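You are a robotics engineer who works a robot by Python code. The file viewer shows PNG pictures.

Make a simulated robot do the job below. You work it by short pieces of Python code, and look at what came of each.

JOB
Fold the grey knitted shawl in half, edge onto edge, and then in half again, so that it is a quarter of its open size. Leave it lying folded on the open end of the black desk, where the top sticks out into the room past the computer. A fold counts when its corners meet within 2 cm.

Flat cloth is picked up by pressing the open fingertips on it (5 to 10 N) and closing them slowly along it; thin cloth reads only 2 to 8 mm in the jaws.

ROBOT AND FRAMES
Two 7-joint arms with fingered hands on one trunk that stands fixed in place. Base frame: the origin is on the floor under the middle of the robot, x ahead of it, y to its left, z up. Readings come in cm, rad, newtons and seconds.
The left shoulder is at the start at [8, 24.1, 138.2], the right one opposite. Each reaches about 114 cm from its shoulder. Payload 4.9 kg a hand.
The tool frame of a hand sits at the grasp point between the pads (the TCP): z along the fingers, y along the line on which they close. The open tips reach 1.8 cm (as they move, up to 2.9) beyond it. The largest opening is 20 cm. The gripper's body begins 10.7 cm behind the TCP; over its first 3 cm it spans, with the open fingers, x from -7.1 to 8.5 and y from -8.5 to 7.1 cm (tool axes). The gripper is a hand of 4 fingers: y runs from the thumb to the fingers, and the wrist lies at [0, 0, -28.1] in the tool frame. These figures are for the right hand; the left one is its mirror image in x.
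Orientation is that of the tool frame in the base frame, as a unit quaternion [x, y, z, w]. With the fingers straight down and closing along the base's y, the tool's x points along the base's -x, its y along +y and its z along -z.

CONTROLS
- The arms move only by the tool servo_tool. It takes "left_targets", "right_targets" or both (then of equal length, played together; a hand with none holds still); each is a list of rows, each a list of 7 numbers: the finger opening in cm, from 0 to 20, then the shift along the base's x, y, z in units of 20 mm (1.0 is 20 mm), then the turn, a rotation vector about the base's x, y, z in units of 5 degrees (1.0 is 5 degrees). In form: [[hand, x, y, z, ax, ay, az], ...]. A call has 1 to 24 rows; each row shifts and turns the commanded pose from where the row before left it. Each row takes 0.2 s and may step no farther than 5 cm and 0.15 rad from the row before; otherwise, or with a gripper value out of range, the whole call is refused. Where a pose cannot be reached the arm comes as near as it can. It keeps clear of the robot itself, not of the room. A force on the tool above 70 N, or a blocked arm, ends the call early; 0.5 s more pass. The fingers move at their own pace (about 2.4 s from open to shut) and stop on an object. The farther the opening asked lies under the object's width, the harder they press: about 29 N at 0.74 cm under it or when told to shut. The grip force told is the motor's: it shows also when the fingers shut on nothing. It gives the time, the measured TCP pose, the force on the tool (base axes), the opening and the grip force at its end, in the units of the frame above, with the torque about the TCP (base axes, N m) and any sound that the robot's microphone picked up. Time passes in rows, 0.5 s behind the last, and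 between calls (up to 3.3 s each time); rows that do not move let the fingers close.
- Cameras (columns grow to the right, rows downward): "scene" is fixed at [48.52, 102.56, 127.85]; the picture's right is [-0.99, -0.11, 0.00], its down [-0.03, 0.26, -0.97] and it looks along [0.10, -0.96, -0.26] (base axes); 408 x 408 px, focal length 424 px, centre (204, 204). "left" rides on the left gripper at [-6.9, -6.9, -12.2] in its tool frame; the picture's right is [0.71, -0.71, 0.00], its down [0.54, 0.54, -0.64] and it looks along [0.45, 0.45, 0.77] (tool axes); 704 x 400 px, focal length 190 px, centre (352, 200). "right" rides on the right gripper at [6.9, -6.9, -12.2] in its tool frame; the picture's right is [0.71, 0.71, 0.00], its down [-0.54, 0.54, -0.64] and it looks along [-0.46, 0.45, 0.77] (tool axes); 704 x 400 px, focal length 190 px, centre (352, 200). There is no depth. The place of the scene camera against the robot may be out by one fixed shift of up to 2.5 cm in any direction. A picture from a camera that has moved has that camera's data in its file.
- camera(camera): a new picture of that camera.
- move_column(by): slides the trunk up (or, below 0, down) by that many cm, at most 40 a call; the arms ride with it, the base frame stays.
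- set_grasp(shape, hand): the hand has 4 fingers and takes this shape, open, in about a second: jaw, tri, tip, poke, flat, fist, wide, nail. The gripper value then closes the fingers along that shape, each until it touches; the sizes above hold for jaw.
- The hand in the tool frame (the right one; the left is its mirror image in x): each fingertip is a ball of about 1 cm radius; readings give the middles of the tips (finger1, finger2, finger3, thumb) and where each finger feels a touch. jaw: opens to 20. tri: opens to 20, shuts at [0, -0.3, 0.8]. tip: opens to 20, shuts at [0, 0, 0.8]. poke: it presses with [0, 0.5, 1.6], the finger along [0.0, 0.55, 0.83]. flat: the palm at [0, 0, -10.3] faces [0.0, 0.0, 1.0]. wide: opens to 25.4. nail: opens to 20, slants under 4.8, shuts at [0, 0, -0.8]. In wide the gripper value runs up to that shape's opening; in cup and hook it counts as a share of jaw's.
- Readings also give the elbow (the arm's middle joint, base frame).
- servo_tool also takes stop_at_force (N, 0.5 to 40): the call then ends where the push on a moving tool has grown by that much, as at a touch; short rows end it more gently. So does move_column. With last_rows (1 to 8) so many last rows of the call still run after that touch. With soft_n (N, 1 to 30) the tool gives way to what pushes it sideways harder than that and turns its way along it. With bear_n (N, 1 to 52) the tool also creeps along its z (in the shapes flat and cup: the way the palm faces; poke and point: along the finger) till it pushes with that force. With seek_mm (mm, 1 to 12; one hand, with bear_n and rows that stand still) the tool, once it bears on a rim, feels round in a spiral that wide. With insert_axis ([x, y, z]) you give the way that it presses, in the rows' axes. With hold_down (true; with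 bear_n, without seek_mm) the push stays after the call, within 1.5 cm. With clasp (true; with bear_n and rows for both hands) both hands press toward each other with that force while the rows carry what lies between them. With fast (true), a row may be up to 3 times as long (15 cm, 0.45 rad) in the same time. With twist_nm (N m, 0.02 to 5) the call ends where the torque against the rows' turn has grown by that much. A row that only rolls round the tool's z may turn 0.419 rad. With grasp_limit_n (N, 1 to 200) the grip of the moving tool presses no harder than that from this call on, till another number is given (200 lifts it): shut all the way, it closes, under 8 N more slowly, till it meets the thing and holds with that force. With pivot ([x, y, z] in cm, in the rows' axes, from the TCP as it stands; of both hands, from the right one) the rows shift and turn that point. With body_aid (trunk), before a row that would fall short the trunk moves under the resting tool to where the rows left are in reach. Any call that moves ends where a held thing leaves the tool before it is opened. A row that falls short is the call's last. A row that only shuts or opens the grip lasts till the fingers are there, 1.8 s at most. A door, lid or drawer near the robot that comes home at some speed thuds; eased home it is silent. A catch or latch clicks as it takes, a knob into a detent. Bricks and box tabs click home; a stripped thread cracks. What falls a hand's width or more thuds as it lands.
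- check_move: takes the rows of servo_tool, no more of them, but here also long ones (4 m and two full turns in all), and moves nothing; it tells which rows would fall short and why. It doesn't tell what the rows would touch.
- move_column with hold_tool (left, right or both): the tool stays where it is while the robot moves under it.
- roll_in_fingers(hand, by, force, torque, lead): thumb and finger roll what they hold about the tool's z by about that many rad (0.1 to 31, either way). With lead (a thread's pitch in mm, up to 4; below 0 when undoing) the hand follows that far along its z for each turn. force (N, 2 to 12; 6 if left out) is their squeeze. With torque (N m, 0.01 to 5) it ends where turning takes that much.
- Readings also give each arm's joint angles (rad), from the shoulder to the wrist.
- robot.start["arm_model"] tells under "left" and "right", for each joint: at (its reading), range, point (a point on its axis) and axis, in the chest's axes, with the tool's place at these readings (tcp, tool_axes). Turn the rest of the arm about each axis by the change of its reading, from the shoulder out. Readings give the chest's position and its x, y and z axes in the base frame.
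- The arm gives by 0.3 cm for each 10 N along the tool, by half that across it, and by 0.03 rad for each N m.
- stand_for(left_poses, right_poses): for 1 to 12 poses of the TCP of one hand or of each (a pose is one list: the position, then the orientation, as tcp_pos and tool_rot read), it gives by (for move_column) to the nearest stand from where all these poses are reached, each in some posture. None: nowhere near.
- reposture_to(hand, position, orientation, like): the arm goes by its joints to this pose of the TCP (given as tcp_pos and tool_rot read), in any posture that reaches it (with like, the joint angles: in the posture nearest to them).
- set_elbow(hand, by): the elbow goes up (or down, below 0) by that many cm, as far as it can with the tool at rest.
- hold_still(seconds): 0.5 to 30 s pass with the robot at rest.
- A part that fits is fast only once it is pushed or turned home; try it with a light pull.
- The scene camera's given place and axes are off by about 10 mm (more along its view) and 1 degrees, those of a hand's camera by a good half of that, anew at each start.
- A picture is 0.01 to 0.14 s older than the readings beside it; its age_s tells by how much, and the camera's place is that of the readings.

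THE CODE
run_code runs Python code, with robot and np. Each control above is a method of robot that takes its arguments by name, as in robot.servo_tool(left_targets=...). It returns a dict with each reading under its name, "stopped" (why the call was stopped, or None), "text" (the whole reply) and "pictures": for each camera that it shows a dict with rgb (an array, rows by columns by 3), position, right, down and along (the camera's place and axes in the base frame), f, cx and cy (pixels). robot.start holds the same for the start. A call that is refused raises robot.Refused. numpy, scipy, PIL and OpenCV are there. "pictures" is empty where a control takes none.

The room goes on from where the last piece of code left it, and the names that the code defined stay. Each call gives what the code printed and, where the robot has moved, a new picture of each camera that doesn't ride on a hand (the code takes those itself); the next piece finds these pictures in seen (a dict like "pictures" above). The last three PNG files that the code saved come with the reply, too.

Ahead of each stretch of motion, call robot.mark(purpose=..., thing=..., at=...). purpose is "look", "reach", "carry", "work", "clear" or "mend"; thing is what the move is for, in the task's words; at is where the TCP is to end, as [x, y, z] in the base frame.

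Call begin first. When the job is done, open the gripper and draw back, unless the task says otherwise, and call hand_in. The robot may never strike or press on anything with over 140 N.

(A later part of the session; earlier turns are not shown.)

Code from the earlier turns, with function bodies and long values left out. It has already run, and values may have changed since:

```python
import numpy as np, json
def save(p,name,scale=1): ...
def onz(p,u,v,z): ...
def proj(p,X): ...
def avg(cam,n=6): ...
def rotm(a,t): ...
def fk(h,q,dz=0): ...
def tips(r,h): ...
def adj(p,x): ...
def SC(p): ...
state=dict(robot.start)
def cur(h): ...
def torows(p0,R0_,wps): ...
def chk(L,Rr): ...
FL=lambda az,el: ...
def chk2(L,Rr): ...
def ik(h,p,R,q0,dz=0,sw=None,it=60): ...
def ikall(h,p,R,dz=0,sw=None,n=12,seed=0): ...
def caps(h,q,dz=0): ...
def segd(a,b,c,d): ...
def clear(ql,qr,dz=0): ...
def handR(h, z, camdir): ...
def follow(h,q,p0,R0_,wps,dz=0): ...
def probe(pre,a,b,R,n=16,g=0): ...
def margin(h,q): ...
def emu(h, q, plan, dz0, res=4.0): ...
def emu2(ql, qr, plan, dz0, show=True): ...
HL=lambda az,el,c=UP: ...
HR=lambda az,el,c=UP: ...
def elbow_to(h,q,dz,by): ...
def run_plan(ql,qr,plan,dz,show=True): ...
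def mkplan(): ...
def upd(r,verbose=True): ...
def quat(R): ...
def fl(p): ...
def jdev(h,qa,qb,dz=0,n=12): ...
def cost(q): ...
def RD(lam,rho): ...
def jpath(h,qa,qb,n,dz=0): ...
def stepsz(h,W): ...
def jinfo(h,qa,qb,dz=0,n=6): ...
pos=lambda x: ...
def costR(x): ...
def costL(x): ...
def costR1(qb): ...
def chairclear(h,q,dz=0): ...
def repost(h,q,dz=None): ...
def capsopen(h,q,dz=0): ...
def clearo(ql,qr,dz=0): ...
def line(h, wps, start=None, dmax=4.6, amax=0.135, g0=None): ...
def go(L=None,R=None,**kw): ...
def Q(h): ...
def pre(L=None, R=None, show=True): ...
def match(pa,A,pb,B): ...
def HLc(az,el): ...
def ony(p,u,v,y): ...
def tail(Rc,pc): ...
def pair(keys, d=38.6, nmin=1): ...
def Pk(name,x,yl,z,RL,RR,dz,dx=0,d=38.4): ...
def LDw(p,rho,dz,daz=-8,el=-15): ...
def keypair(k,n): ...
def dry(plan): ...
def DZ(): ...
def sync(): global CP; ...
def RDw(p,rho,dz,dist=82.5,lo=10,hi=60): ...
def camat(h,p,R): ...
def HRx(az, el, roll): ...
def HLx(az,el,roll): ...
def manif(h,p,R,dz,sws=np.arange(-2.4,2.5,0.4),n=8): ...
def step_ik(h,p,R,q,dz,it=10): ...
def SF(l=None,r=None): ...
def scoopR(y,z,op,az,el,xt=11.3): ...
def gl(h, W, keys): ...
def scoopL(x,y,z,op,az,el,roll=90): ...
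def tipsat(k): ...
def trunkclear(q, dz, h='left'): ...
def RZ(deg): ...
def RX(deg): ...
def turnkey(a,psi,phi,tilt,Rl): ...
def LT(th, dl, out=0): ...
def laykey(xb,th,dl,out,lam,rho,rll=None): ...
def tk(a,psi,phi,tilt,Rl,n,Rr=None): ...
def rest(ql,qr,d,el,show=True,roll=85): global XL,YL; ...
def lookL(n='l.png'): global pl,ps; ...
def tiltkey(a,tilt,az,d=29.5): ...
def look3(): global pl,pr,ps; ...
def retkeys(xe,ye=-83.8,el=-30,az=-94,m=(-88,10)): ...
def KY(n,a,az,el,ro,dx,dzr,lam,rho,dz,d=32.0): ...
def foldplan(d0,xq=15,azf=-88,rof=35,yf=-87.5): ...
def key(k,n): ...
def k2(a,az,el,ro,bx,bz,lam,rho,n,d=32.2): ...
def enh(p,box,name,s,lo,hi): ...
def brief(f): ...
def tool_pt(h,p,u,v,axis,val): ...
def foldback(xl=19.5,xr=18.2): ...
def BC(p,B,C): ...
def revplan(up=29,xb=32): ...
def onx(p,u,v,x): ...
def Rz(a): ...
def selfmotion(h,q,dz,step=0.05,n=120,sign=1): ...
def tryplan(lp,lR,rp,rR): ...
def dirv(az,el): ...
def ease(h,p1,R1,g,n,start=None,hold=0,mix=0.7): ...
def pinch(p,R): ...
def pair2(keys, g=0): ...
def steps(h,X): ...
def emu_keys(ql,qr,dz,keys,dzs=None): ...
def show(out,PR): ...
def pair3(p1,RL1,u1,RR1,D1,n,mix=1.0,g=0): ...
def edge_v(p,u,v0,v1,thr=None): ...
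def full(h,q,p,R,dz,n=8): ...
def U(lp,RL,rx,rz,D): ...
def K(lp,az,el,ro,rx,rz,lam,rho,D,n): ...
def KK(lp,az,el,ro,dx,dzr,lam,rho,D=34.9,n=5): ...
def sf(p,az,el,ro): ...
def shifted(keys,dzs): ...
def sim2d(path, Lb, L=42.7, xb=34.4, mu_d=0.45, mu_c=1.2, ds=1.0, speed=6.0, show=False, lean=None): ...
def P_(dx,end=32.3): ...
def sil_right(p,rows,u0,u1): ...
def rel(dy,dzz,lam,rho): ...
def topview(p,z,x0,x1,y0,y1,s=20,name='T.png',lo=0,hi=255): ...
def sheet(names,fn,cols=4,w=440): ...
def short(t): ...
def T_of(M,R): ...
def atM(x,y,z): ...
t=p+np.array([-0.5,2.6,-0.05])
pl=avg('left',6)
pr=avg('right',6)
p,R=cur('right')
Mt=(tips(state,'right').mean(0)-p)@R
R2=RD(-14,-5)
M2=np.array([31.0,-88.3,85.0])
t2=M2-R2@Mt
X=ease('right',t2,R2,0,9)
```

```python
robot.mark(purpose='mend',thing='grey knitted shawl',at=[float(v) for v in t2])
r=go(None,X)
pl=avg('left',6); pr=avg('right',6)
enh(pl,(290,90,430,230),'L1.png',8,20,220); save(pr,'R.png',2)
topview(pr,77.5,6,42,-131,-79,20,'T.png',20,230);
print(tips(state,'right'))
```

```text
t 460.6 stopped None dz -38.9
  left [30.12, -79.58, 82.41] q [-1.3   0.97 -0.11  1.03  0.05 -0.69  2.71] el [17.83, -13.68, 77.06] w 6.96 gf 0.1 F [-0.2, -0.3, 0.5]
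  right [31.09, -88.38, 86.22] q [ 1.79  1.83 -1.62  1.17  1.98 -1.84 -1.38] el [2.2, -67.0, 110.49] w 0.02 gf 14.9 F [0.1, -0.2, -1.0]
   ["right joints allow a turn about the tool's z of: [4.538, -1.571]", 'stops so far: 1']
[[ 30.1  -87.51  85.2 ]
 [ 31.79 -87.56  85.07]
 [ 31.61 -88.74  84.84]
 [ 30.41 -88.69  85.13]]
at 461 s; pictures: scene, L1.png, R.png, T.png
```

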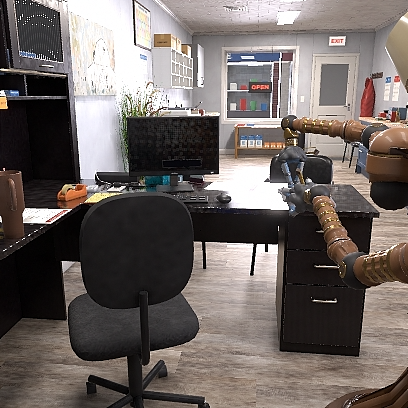

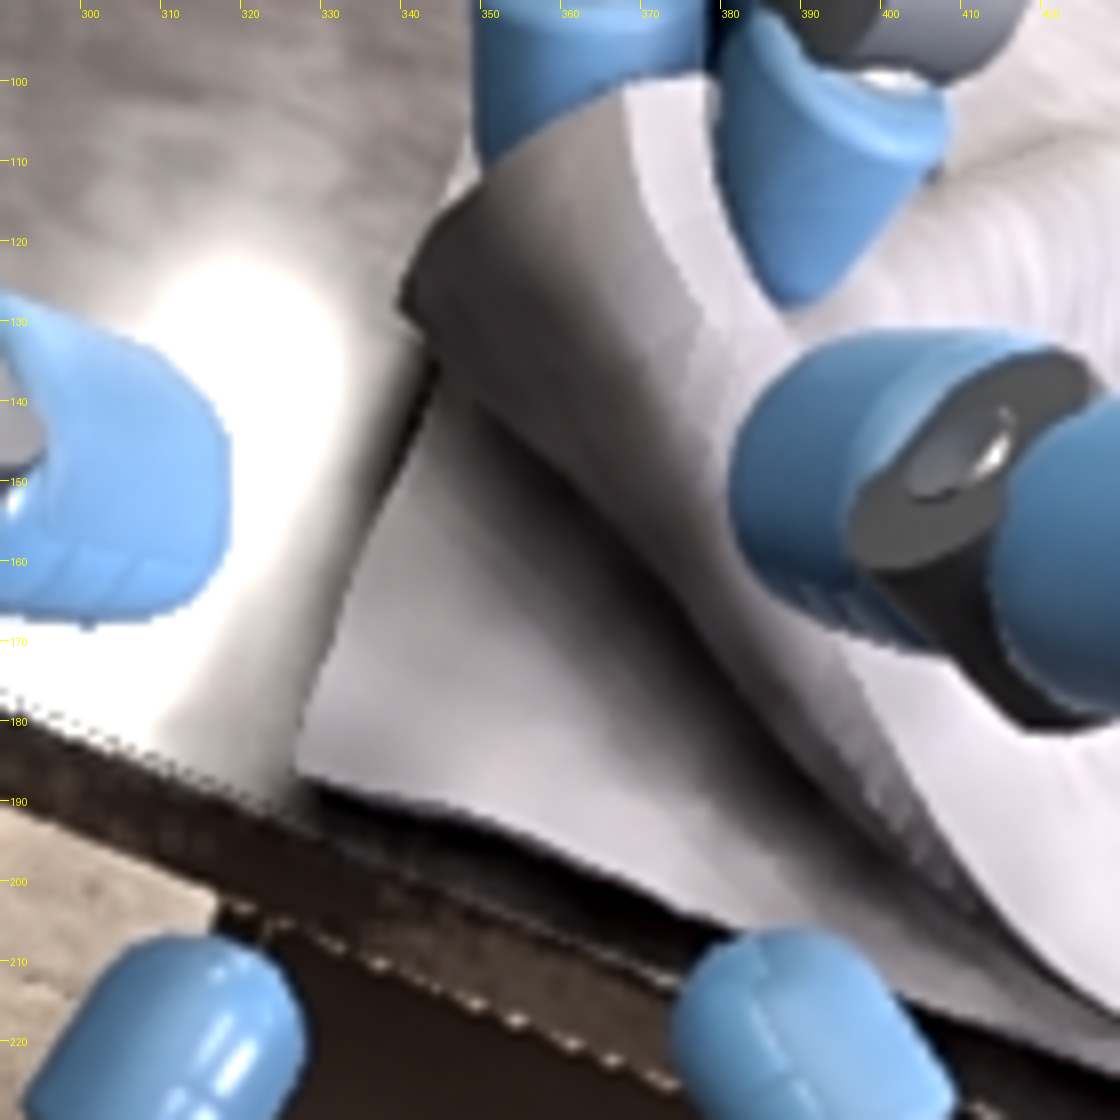

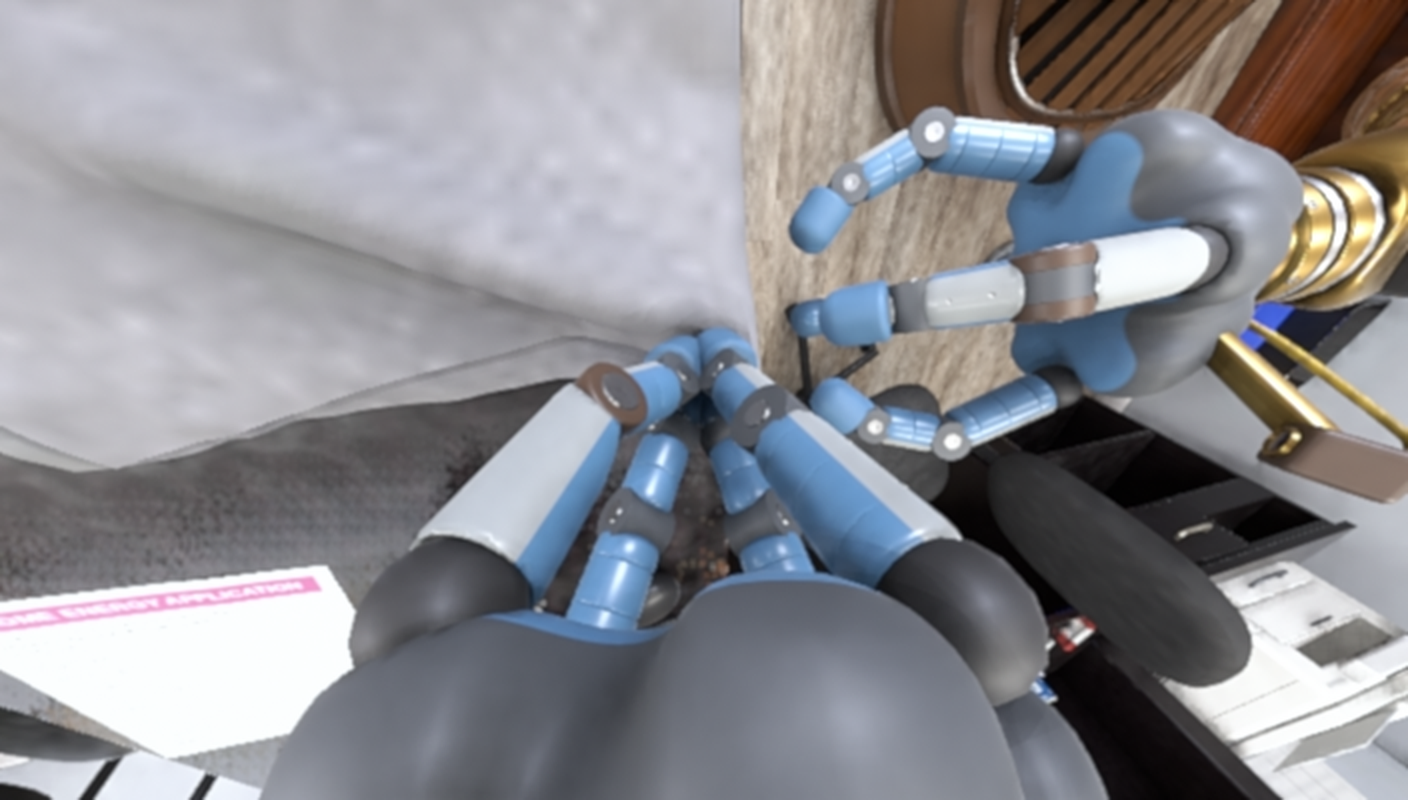

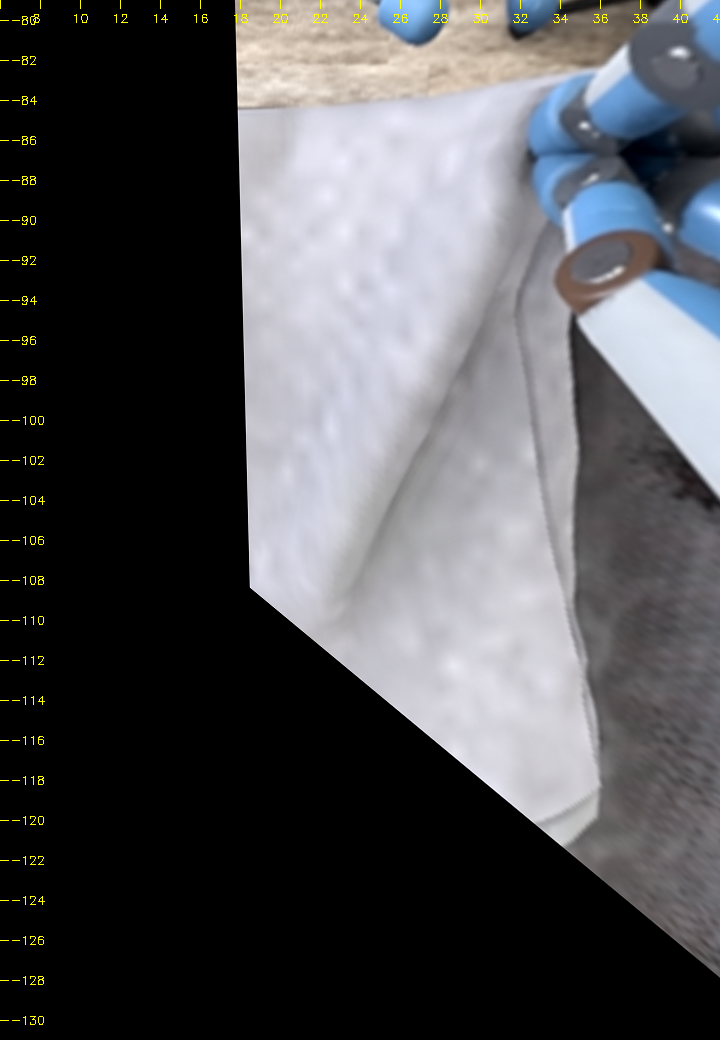

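```python
LG=pl; RG=pr
enh(pr,(340,100,430,230),'R1.png',8,30,230)
print(pl['position'],pr['position'])
for nm,(u,v) in dict(tip=(340,128),e1=(350,112),e2=(368,101),r1=(372,140),r2=(385,170),r3=(400,195)).items():
    print(nm,[ (ony(pl,u,v,y).round(1).tolist(), proj(pr,ony(pl,u,v,y)).round(0).tolist()) for y in (-84,-85,-86,-87,-88)])
print('Q',onz(pl,327,186,76.2))
```

```text
[ 31.36 -70.01  94.36] [ 22.34 -91.46  98.88]
tip [([33.3, -84.0, 84.4], [392.0, 198.0]), ([33.4, -85.0, 83.7], [380.0, 197.0]), ([33.6, -86.0, 83.0], [368.0, 196.0]), ([33.7, -87.0, 82.3], [357.0, 195.0]), ([33.9, -88.0, 81.6], [347.0, 194.0])]
e1 [([32.9, -84.0, 86.1], [399.0, 205.0]), ([33.0, -85.0, 85.5], [387.0, 204.0]), ([33.1, -86.0, 85.0], [375.0, 203.0]), ([33.3, -87.0, 84.4], [363.0, 202.0]), ([33.4, -88.0, 83.8], [352.0, 201.0])]
e2 [([31.9, -84.0, 87.5], [408.0, 204.0]), ([32.0, -85.0, 87.0], [394.0, 203.0]), ([32.0, -86.0, 86.5], [381.0, 202.0]), ([32.0, -87.0, 86.0], [368.0, 201.0]), ([32.1, -88.0, 85.5], [356.0, 201.0])]
r1 [([30.4, -84.0, 84.7], [396.0, 173.0]), ([30.3, -85.0, 84.0], [383.0, 171.0]), ([30.3, -86.0, 83.3], [370.0, 168.0]), ([30.2, -87.0, 82.6], [358.0, 166.0]), ([30.1, -88.0, 81.9], [346.0, 164.0])]
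r2 [([28.0, -84.0, 82.2], [387.0, 139.0]), ([27.8, -85.0, 81.4], [374.0, 135.0]), ([27.5, -86.0, 80.5], [362.0, 131.0]), ([27.3, -87.0, 79.6], [350.0, 127.0]), ([27.1, -88.0, 78.8], [338.0, 124.0])]
r3 [([25.1, -84.0, 79.9], [380.0, 101.0]), ([24.7, -85.0, 78.9], [367.0, 95.0]), ([24.2, -86.0, 77.9], [354.0, 90.0]), ([23.8, -87.0, 76.8], [342.0, 84.0]), ([23.3, -88.0, 75.8], [330.0, 79.0])]
Q [ 32.83 -84.12  76.2 ]
at 461 s; pictures: R1.png
```

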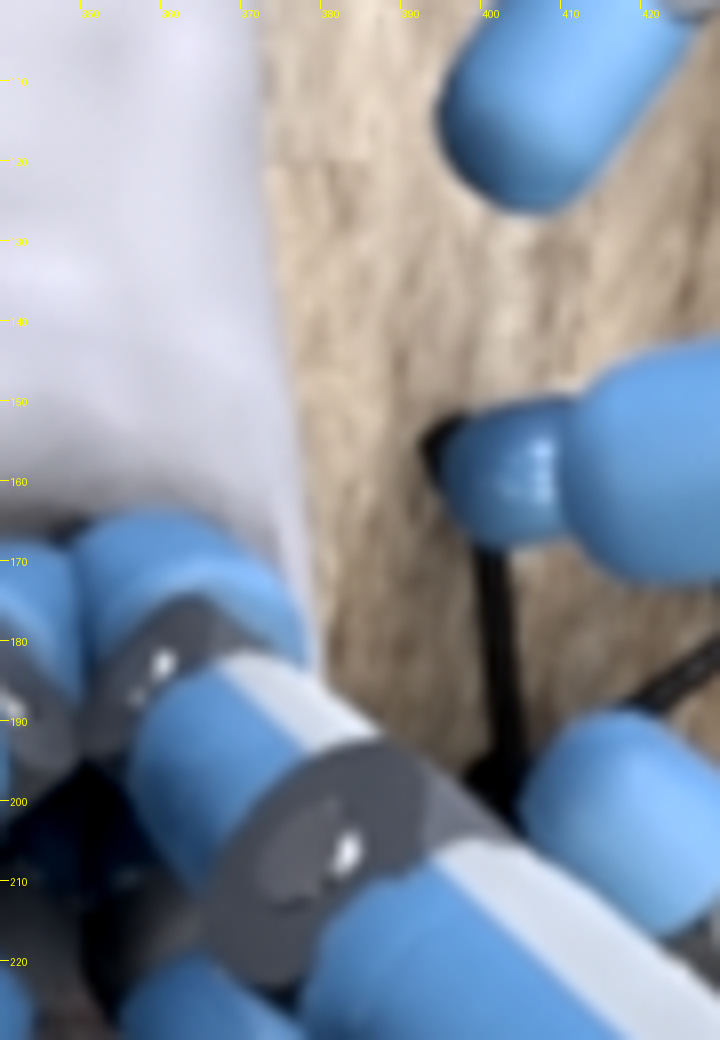

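```python
pL,RL=cur('left')
for lam,rho in [(-14,-5),(-20,-5),(-22,-10),(-25,0)]:
    R2=RD(lam,rho); M2=np.array([31.6,-90.2,82.3]); t2=M2-R2@Mt
    X=ease('right',t2,R2,0,5); X=X+[X[-1]]*5
    for ro in (-45,):
      for ty in (-85.2,-85.8):
        Lr=[(pL,RL,7)]*5+line('left',[([32.0,ty,80.9],HLx(-78,-14,ro),4,5)])
        print(lam,rho,ro,ty,short(chk2(Lr,X)))
    pre(Lr,X)
```

```text
-14 -5 -45 -85.2 ok
-14 -5 -45 -85.8 l10:arm0.5
left 10 [-1.4   1.21  0.22  0.5  -0.04 -0.37  2.97] e0.03 (0.03, 7) [ 16. -19.  87.]
right 10 [ 1.75  1.79 -1.65  1.08  1.95 -1.83 -1.43] e0.01 (0.08, 1) [  4. -68. 108.]
clear (np.float64(-0.9), 'fing', 'fing') | left hand would fall short: row 10 (row 10: the arm would meet the other arm; short by 0.5 cm and 0.035 rad; another posture of the arm reaches the last pose; with body_aid the robot looks for a place from which the rows are in reach)
-20 -5 -45 -85.2 ok
-20 -5 -45 -85.8 l10:arm0.5
left 10 [-1.4   1.21  0.22  0.5  -0.04 -0.37  2.97] e0.03 (0.03, 7) [ 16. -19.  87.]
right 10 [ 1.69  1.77 -1.66  0.93  1.99 -1.92 -1.49] e0.05 (0.09, 1) [  7. -69. 107.]
clear (np.float64(-0.7), 'fing', 'fing') | left hand would fall short: row 10 (row 10: the arm would meet the other arm; short by 0.5 cm and 0.035 rad; another posture of the arm reaches the last pose; with body_aid the robot looks for a place from which the rows are in reach)
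-22 -10 -45 -85.2 ok
-22 -10 -45 -85.8 l10:arm0.6
left 10 [-1.4   1.21  0.22  0.5  -0.04 -0.37  2.97] e0.03 (0.03, 7) [ 16. -19.  87.]
right 10 [ 1.6   1.78 -1.75  0.82  2.01 -1.98 -1.52] e0.03 (0.03, 6) [ 11. -69. 107.]
clear (np.float64(-0.6), 'fing', 'fing') | left hand would fall short: row 10 (row 10: the arm would meet the other arm; short by 0.6 cm and 0.035 rad; another posture of the arm reaches the last pose; with body_aid the robot looks for a place from which the rows are in reach)
-25 0 -45 -85.2 ok
-25 0 -45 -85.8 l10:arm0.6
left 10 [-1.4   1.21  0.22  0.5  -0.04 -0.37  2.97] e0.03 (0.03, 7) [ 16. -19.  87.]
right 10 [ 1.68  1.73 -1.63  0.83  2.04 -1.95 -1.56] e0.03 (0.05, 6) [  7. -69. 106.]
clear (np.float64(-0.5), 'fing', 'fing') | left hand would fall short: row 10 (row 10: the arm would meet the other arm; short by 0.6 cm and 0.035 rad; another posture of the arm reaches the last pose; with body_aid the robot looks for a place from which the rows are in reach)
at 461 s; pictures: scene
```

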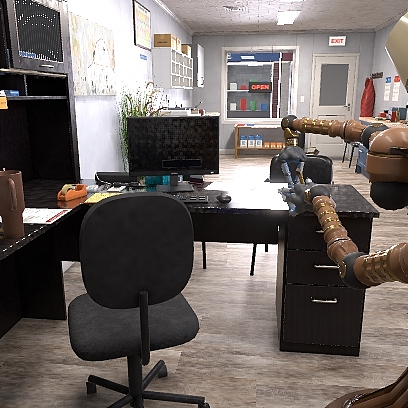

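```python
R2=RD(-20,-5); M2=np.array([31.6,-90.2,82.4]); t2=M2-R2@Mt
X=ease('right',t2,R2,0,5)
robot.mark(purpose='mend',thing='grey knitted shawl',at=[float(v) for v in t2])
r=go(None,X)
pl=avg('left',6); pr=avg('right',6)
enh(pl,(290,90,430,230),'L1.png',8,20,220); enh(pr,(330,90,450,230),'R1.png',8,30,230)
print(tips(state,'right'))
```

```text
t 462.0 stopped None dz -39.0
  left [30.1, -79.57, 82.43] q [-1.3   0.97 -0.11  1.03  0.05 -0.7   2.71] el [17.95, -13.86, 76.85] w 6.96 gf 0.1 F [0.1, 0.0, -0.6]
  right [31.62, -90.52, 83.42] q [ 1.68  1.8  -1.74  0.93  2.05 -1.88 -1.51] el [7.06, -67.63, 108.59] w 0.02 gf 15.2 F [-0.2, 0.1, -0.5]
   ["right joints allow a turn about the tool's z of: [4.712, -1.396]", 'stops so far: 1']
[[ 30.63 -89.54  82.5 ]
 [ 32.32 -89.59  82.36]
 [ 32.13 -90.74  82.01]
 [ 30.93 -90.71  82.3 ]]
at 462 s; pictures: scene, L1.png, R1.png
```

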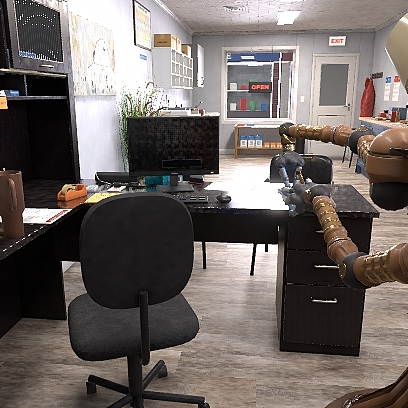

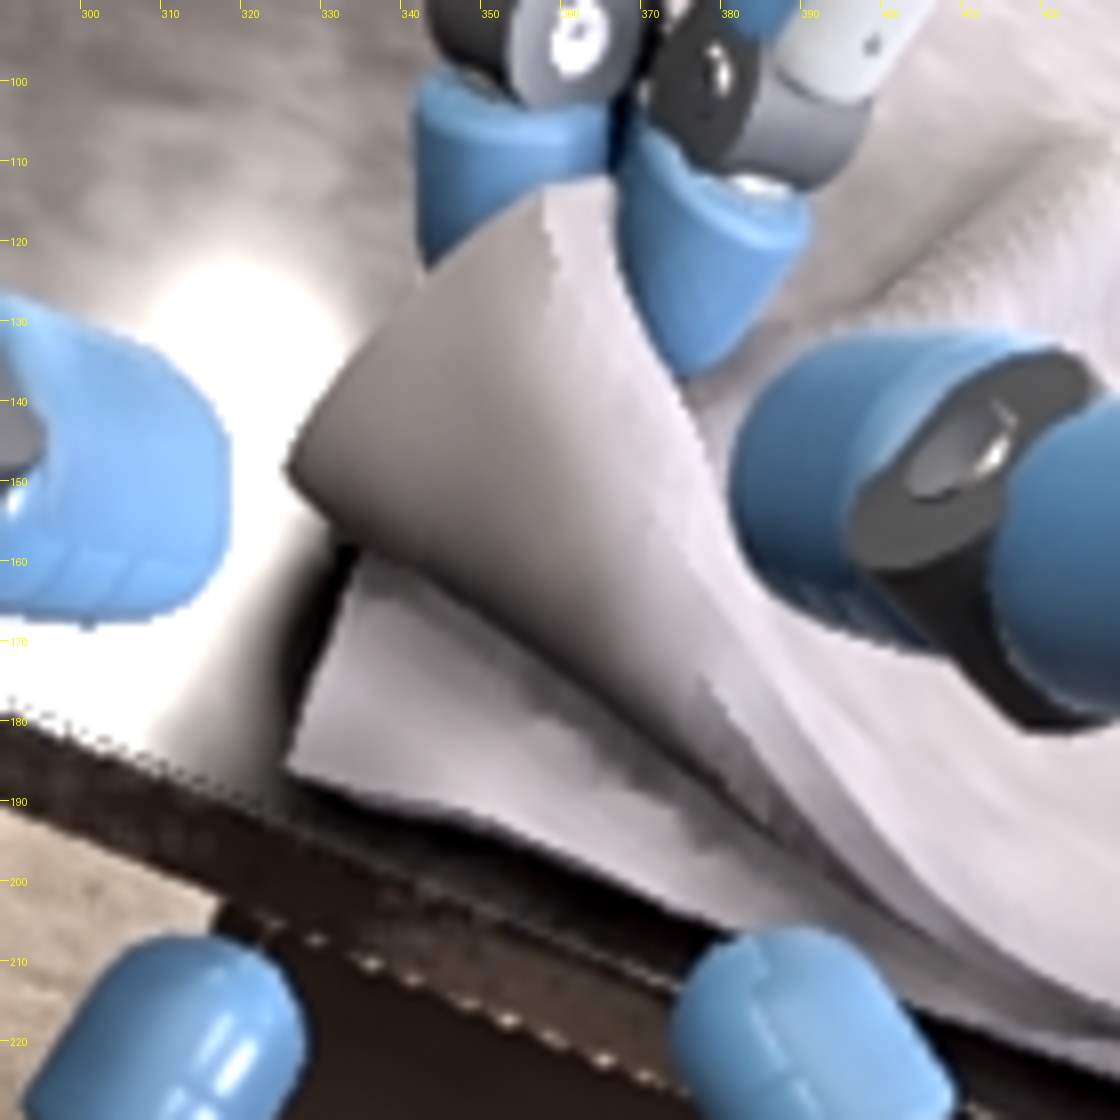

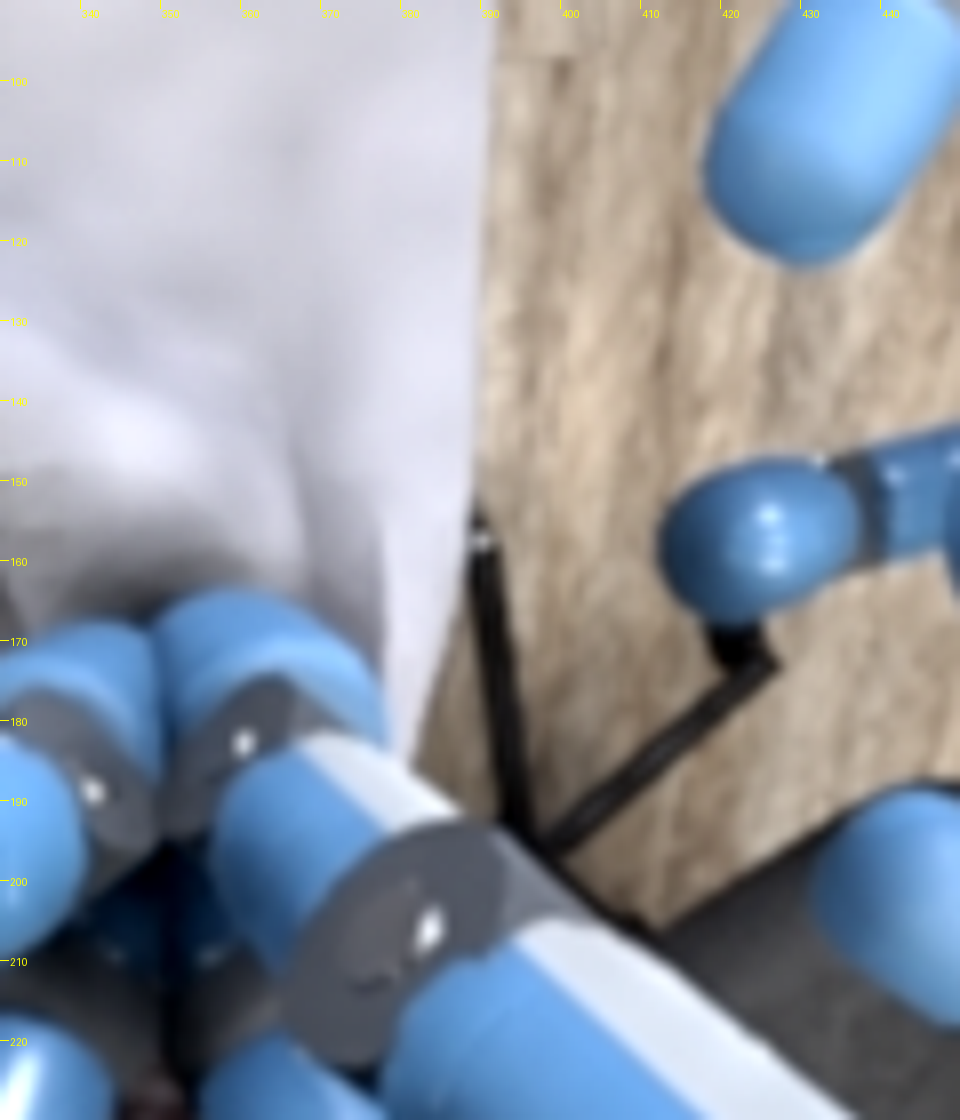

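```python
LH=pl; RH=pr
print(pr['position'])
for nm,(u,v) in dict(tip=(326,148.5),e0=(333,135),e1=(343,124),e2=(358,113),r0=(345,150),r1=(362,160),r2=(378,180),r3=(395,198)).items():
    print(nm,[ (ony(pl,u,v,y).round(1).tolist(), proj(pr,ony(pl,u,v,y)).round(0).tolist()) for y in (-84,-85,-86,-87,-88)])
for u,v in [(392,90),(390,130),(389,150),(386,170),(382,186)]:
    print((u,v),[onz(pr,u,v,z).round(1) for z in (76.5,78,80,82)])
```

```text
[ 23.02 -94.85  95.83]
tip [([34.0, -84.0, 81.7], [407.0, 192.0]), ([34.2, -85.0, 80.8], [394.0, 191.0]), ([34.4, -86.0, 79.9], [382.0, 190.0]), ([34.6, -87.0, 79.0], [370.0, 189.0]), ([34.8, -88.0, 78.1], [359.0, 189.0])]
e0 [([33.7, -84.0, 83.5], [417.0, 198.0]), ([33.9, -85.0, 82.7], [404.0, 197.0]), ([34.0, -86.0, 81.9], [391.0, 197.0]), ([34.2, -87.0, 81.1], [379.0, 197.0]), ([34.4, -88.0, 80.4], [367.0, 196.0])]
e1 [([33.1, -84.0, 84.9], [428.0, 201.0]), ([33.3, -85.0, 84.2], [414.0, 201.0]), ([33.4, -86.0, 83.6], [400.0, 200.0]), ([33.5, -87.0, 82.9], [387.0, 200.0]), ([33.7, -88.0, 82.2], [375.0, 200.0])]
e2 [([32.3, -84.0, 86.4], [442.0, 202.0]), ([32.4, -85.0, 85.8], [427.0, 202.0]), ([32.4, -86.0, 85.2], [412.0, 201.0]), ([32.5, -87.0, 84.6], [398.0, 201.0]), ([32.6, -88.0, 84.1], [384.0, 201.0])]
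r0 [([32.3, -84.0, 82.5], [414.0, 180.0]), ([32.3, -85.0, 81.6], [400.0, 179.0]), ([32.4, -86.0, 80.8], [387.0, 178.0]), ([32.5, -87.0, 79.9], [374.0, 177.0]), ([32.5, -88.0, 79.1], [362.0, 175.0])]
r1 [([30.4, -84.0, 82.2], [415.0, 162.0]), ([30.3, -85.0, 81.4], [401.0, 159.0]), ([30.3, -86.0, 80.5], [387.0, 157.0]), ([30.2, -87.0, 79.6], [374.0, 155.0]), ([30.2, -88.0, 78.7], [361.0, 153.0])]
r2 [([28.0, -84.0, 80.7], [409.0, 131.0]), ([27.8, -85.0, 79.7], [394.0, 127.0]), ([27.5, -86.0, 78.7], [380.0, 123.0]), ([27.3, -87.0, 77.7], [366.0, 120.0]), ([27.1, -88.0, 76.7], [353.0, 117.0])]
r3 [([25.3, -84.0, 79.2], [404.0, 96.0]), ([24.9, -85.0, 78.1], [388.0, 90.0]), ([24.4, -86.0, 77.0], [373.0, 84.0]), ([24.0, -87.0, 75.9], [359.0, 79.0]), ([23.6, -88.0, 74.8], [345.0, 74.0])]
(392, 90) [array([ 25.1, -83.7,  76.5]), array([ 24.9, -84.5,  78. ]), array([ 24.7, -85.7,  80. ]), array([ 24.5, -86.9,  82. ])]
(390, 130) [array([ 29. , -83.6,  76.5]), array([ 28.5, -84.4,  78. ]), array([ 27.9, -85.6,  80. ]), array([ 27.3, -86.8,  82. ])]
(389, 150) [array([ 31.3, -83.5,  76.5]), array([ 30.7, -84.4,  78. ]), array([ 29.8, -85.5,  80. ]), array([ 29. , -86.7,  82. ])]
(386, 170) [array([ 33.9, -83.7,  76.5]), array([ 33.1, -84.5,  78. ]), array([ 31.9, -85.7,  80. ]), array([ 30.8, -86.9,  82. ])]
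(382, 186) [array([ 36.2, -84.1,  76.5]), array([ 35.1, -84.9,  78. ]), array([ 33.8, -86. ,  80. ]), array([ 32.4, -87.2,  82. ])]
at 462 s; pictures: none, as the robot has not moved
```

```python
R2=RD(-12,-25); M2=np.array([32.9,-87.2,81.0]); t2=M2-R2@Mt
X=ease('right',t2,R2,0,7)
pre(None,X)
robot.mark(purpose='mend',thing='grey knitted shawl',at=[float(v) for v in t2])
r=go(None,X)
pl=avg('left',6); pr=avg('right',6)
enh(pl,(280,100,430,240),'L1.png',8,20,220); save(pr,'R.png',2)
topview(pr,77.5,10,42,-129,-77,20,'T.png',20,230);
print(tips(state,'right'))
```

```text
left 7 [-1.3   0.97 -0.11  1.03  0.05 -0.7   2.71] e0.00 (0.29, 7) [ 18. -14.  76.]
right 7 [ 1.56  1.86 -1.88  1.06  1.92 -1.94 -1.31] e0.04 (0.07, 6) [ 12. -68. 110.]
clear (np.float64(2.2), 'fing', 'fing') | every row is in reach
t 463.9 stopped None dz -39.1
  left [30.11, -79.58, 82.41] q [-1.3   0.97 -0.11  1.03  0.05 -0.7   2.71] el [17.9, -13.85, 76.95] w 6.96 gf 0.1 F [0.5, 0.6, -0.3]
  right [33.45, -87.52, 81.93] q [ 1.56  1.89 -1.93  1.07  1.97 -1.9  -1.34] el [12.38, -66.98, 111.69] w 0.02 gf 15.1 F [0.0, -1.0, 0.6]
   ["right joints allow a turn about the tool's z of: [4.538, -1.571]", 'stops so far: 1']
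[[ 32.15 -86.71  81.27]
 [ 33.7  -86.73  80.59]
 [ 33.49 -87.93  80.47]
 [ 32.45 -87.88  81.14]]
at 464 s; pictures: scene, L1.png, R.png, T.png
```

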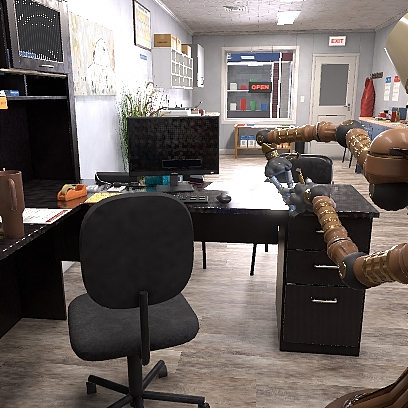

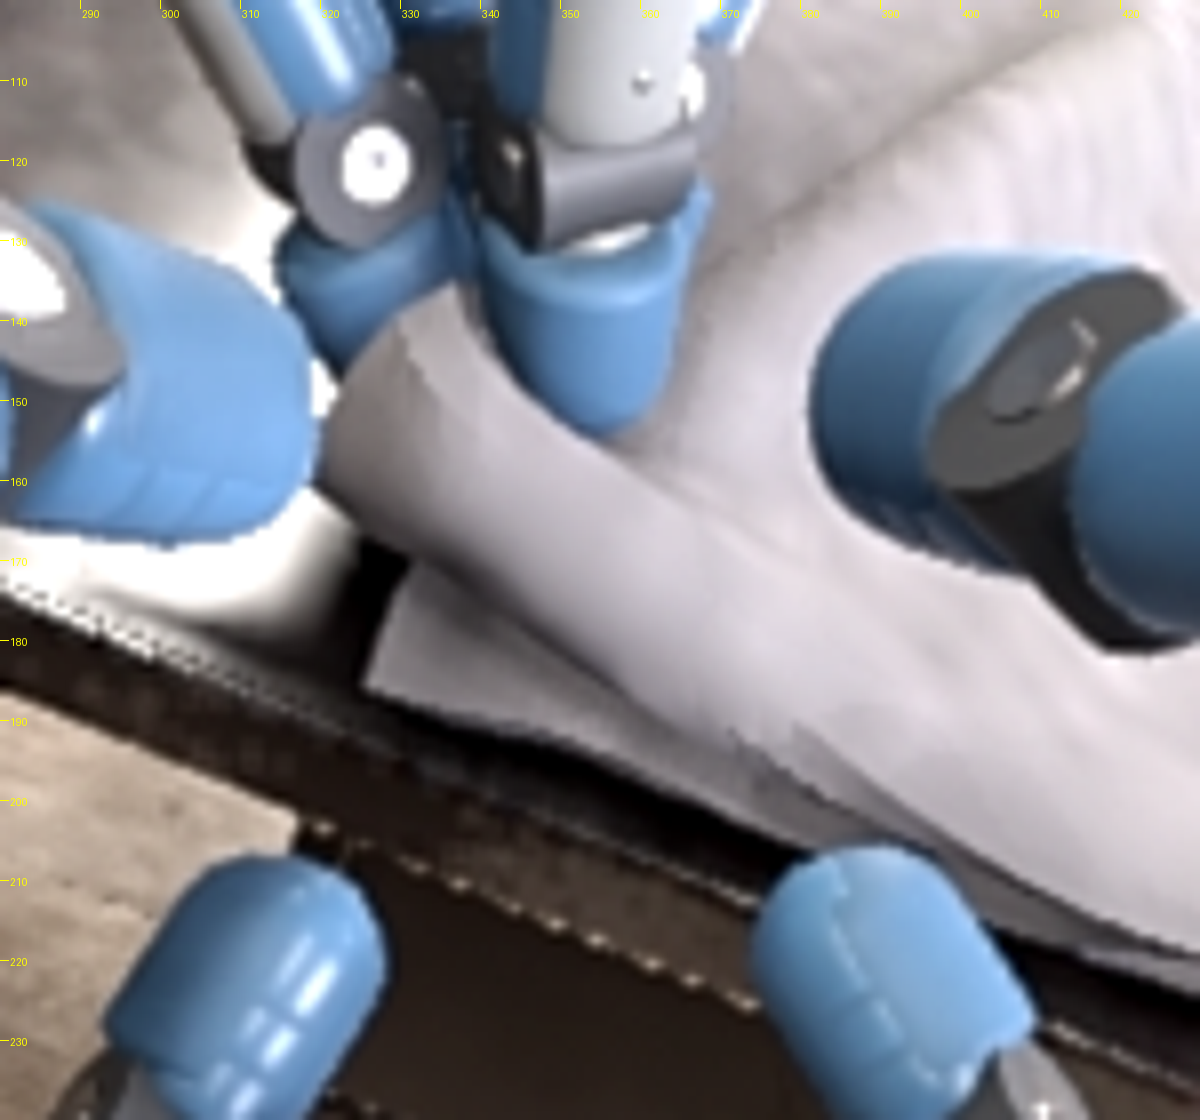

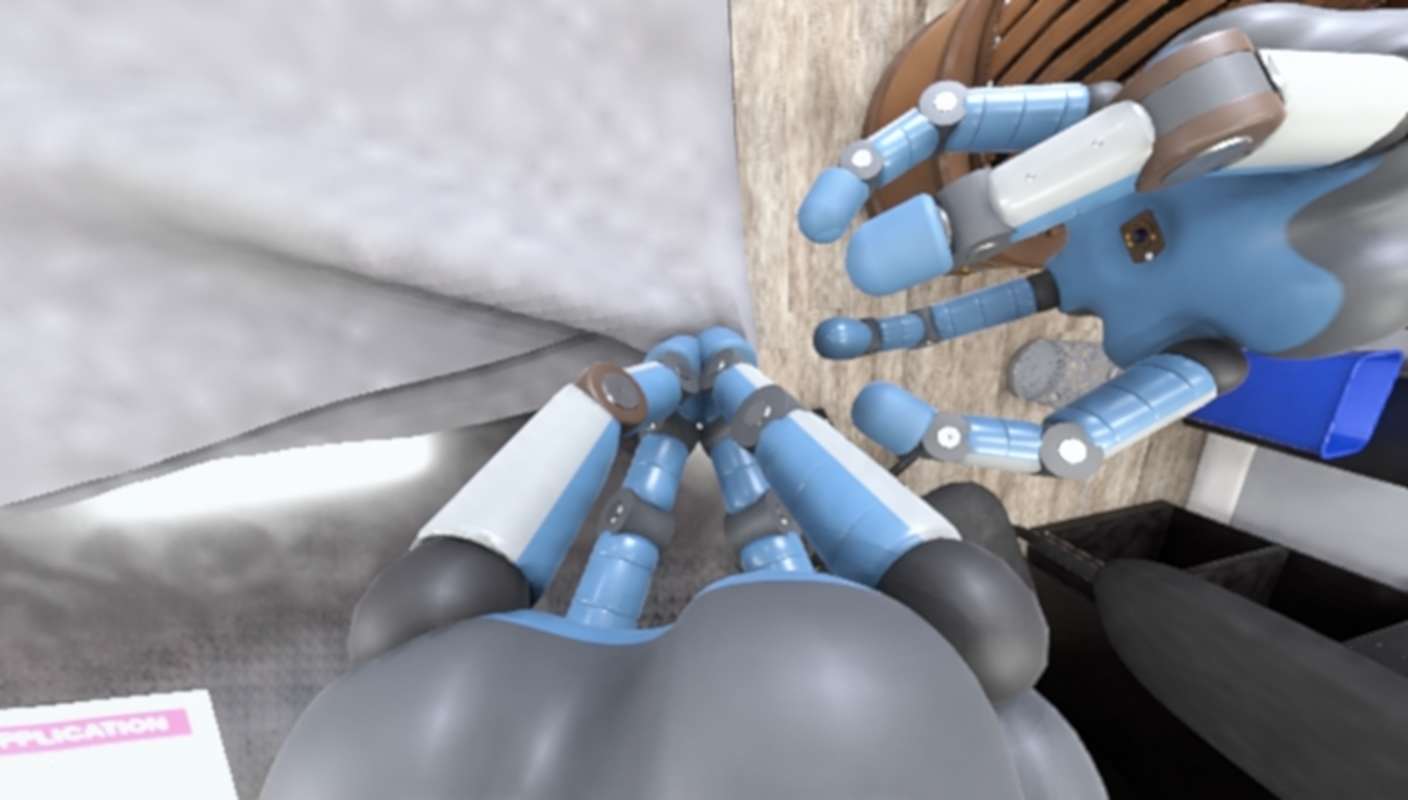

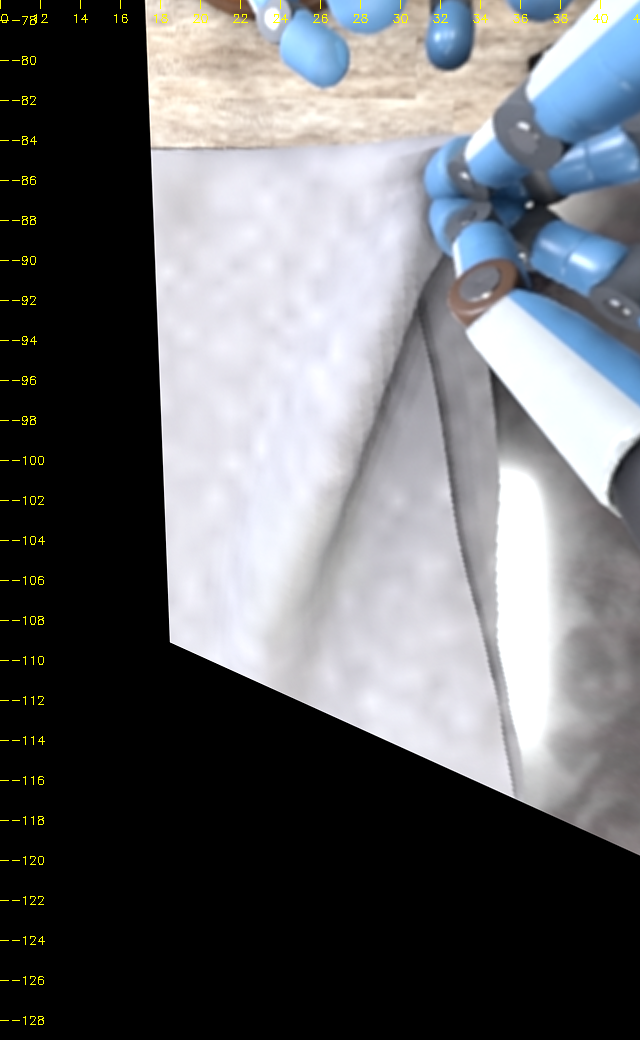

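```python
LI=pl; RI=pr
R2=RD(-10,-30); M2=np.array([33.3,-85.1,80.2]); t2=M2-R2@Mt
X=ease('right',t2,R2,0,6,hold=2)
Lx=ease('left',[33.0,-76.5,80.0],HLx(-78,-12,5),6,8)
pre(Lx,X)
robot.mark(purpose='mend',thing='grey knitted shawl',at=[float(v) for v in t2])
r=go(Lx,X)
pl=avg('left',6); pr=avg('right',6)
enh(pl,(280,80,430,220),'L1.png',8,20,220); save(pr,'R.png',2); save(pl,'L.png',2)
print(tips(state,'right'))
```

```text
left 8 [-1.17  0.87 -0.26  1.15  0.09 -0.63  2.39] e0.04 (0.31, 7) [ 21. -11.  73.]
right 8 [ 1.53  1.9  -1.97  1.14  1.95 -1.92 -1.25] e0.01 (0.09, 6) [ 14. -67. 111.]
clear (np.float64(2.4), 'fing', 'fing') | every row is in reach
t 466.0 stopped None dz -39.1
  left [33.02, -76.38, 79.89] q [-1.18  0.87 -0.26  1.15  0.09 -0.62  2.38] el [20.79, -10.33, 72.88] w 5.98 gf 0.1 F [-1.0, 0.3, -0.2]
  right [33.9, -85.45, 81.49] q [ 1.53  1.9  -1.96  1.14  1.95 -1.92 -1.24] el [13.42, -66.52, 111.9] w 0.02 gf 15.8 F [-0.3, -0.8, -0.6]
   ["left joints allow a turn about the tool's z of: [6.283, -1.92]", "right joints allow a turn about the tool's z of: [4.363, -1.745]", 'stops so far: 1']
[[ 32.55 -84.66  80.93]
 [ 34.02 -84.7   80.11]
 [ 33.81 -85.9   80.04]
 [ 32.84 -85.83  80.8 ]]
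at 466 s; pictures: scene, L1.png, R.png, L.png
```

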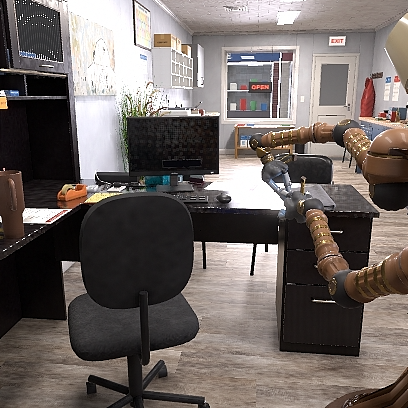

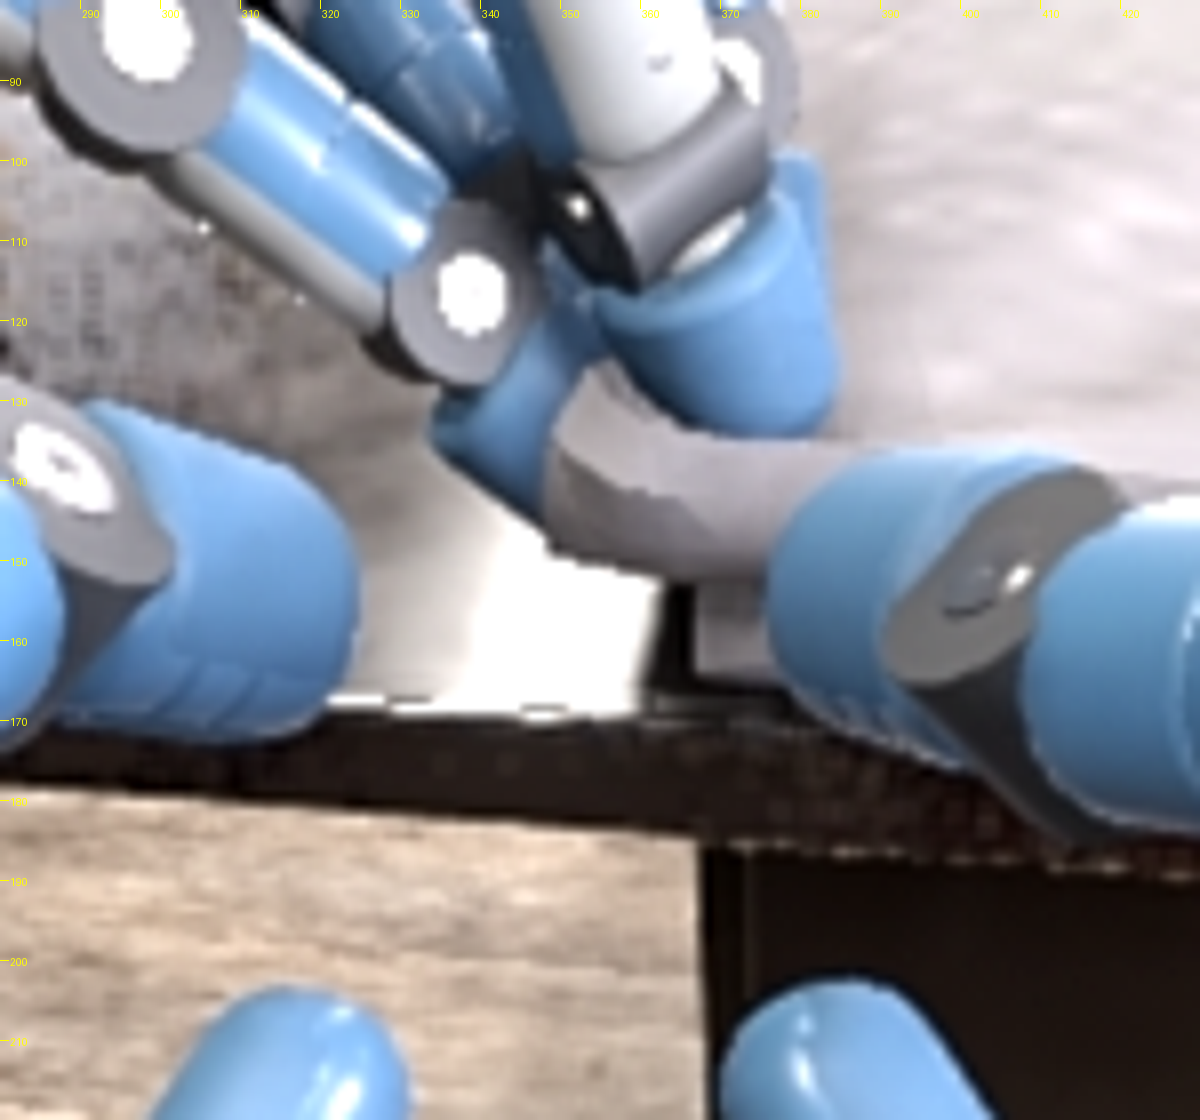

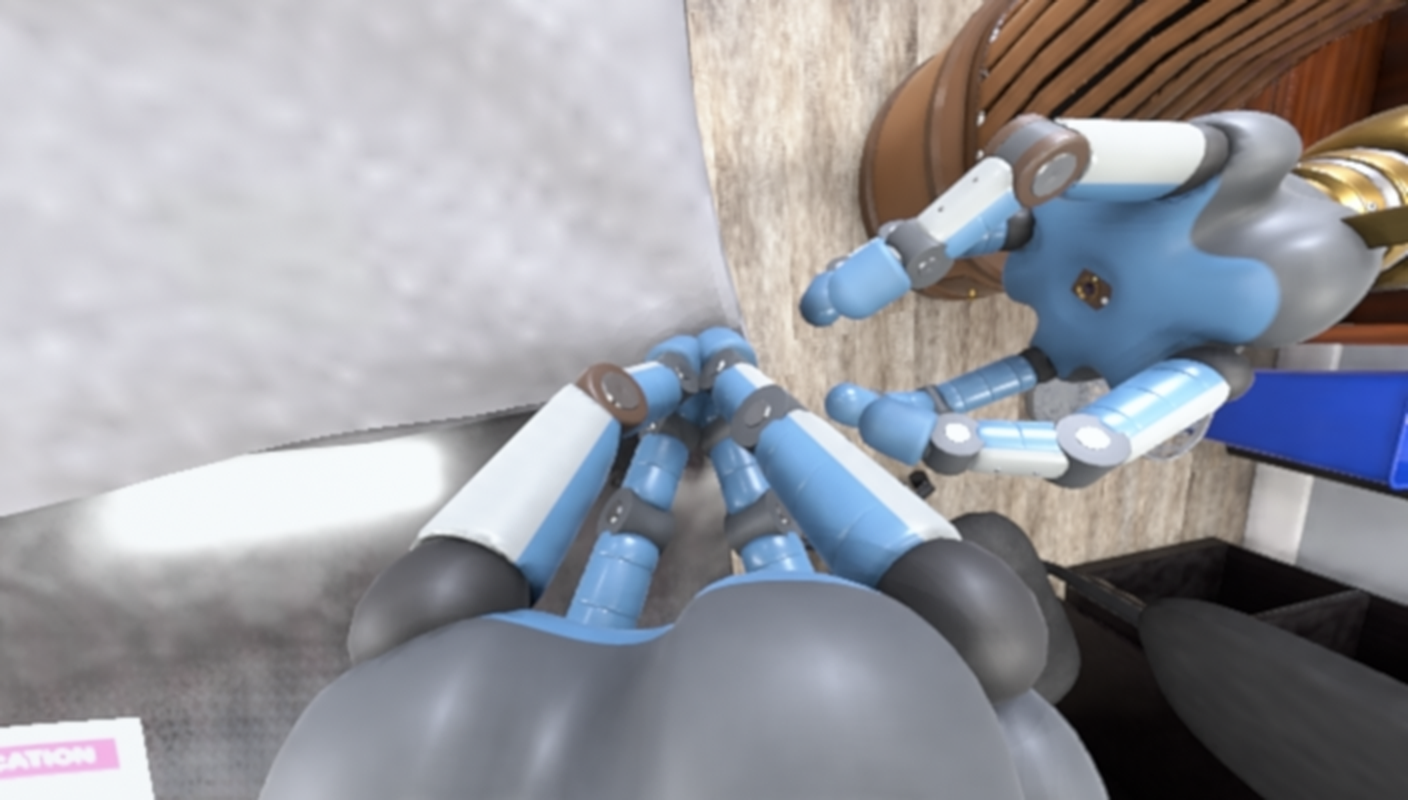

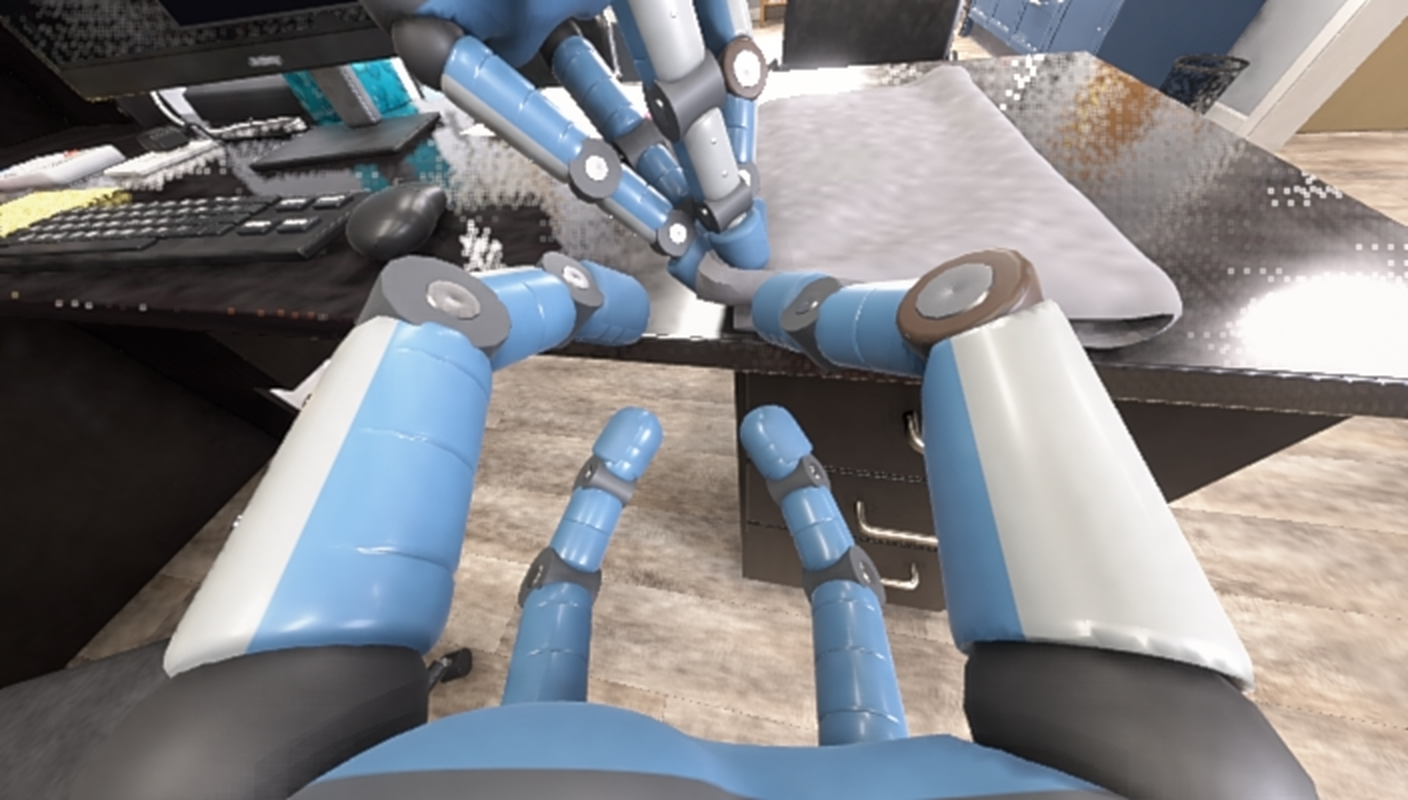

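```python
LJ=pl; RJ=pr
p,R=cur('right')
a=p+np.array([-0.4,2.3,-0.3])
X=ease('right',a,R,0,5)
X+=[(a,R,1.8),(a+[0.5,0.0,0.1],R,3.0),(a+[1.6,-0.2,0.5],R,3.6),(a+[2.8,-1.0,1.3],R,4),(a+[3.6,-2.6,2.4],RD(-7,-30),4),(a+[4.0,-5.0,3.3],RD(-3,-30),4),(a+[4.0,-7.5,3.8],RD(1,-30),4),(a+[4.0,-9.5,4.0],RD(5,-30),4)]
pre(None,X); print(steps('right',X))
```

```text
left 13 [-1.18  0.87 -0.26  1.15  0.09 -0.62  2.38] e0.00 (0.63, 7) [ 21. -11.  72.]
right 13 [ 1.42  1.94 -2.    1.    1.76 -1.84 -1.37] e0.03 (0.06, 6) [ 18. -66. 113.]
clear (np.float64(0.5), 'fing', 'fing') | every row is in reach
(2.59, 0.07)
at 466 s; pictures: scene
```

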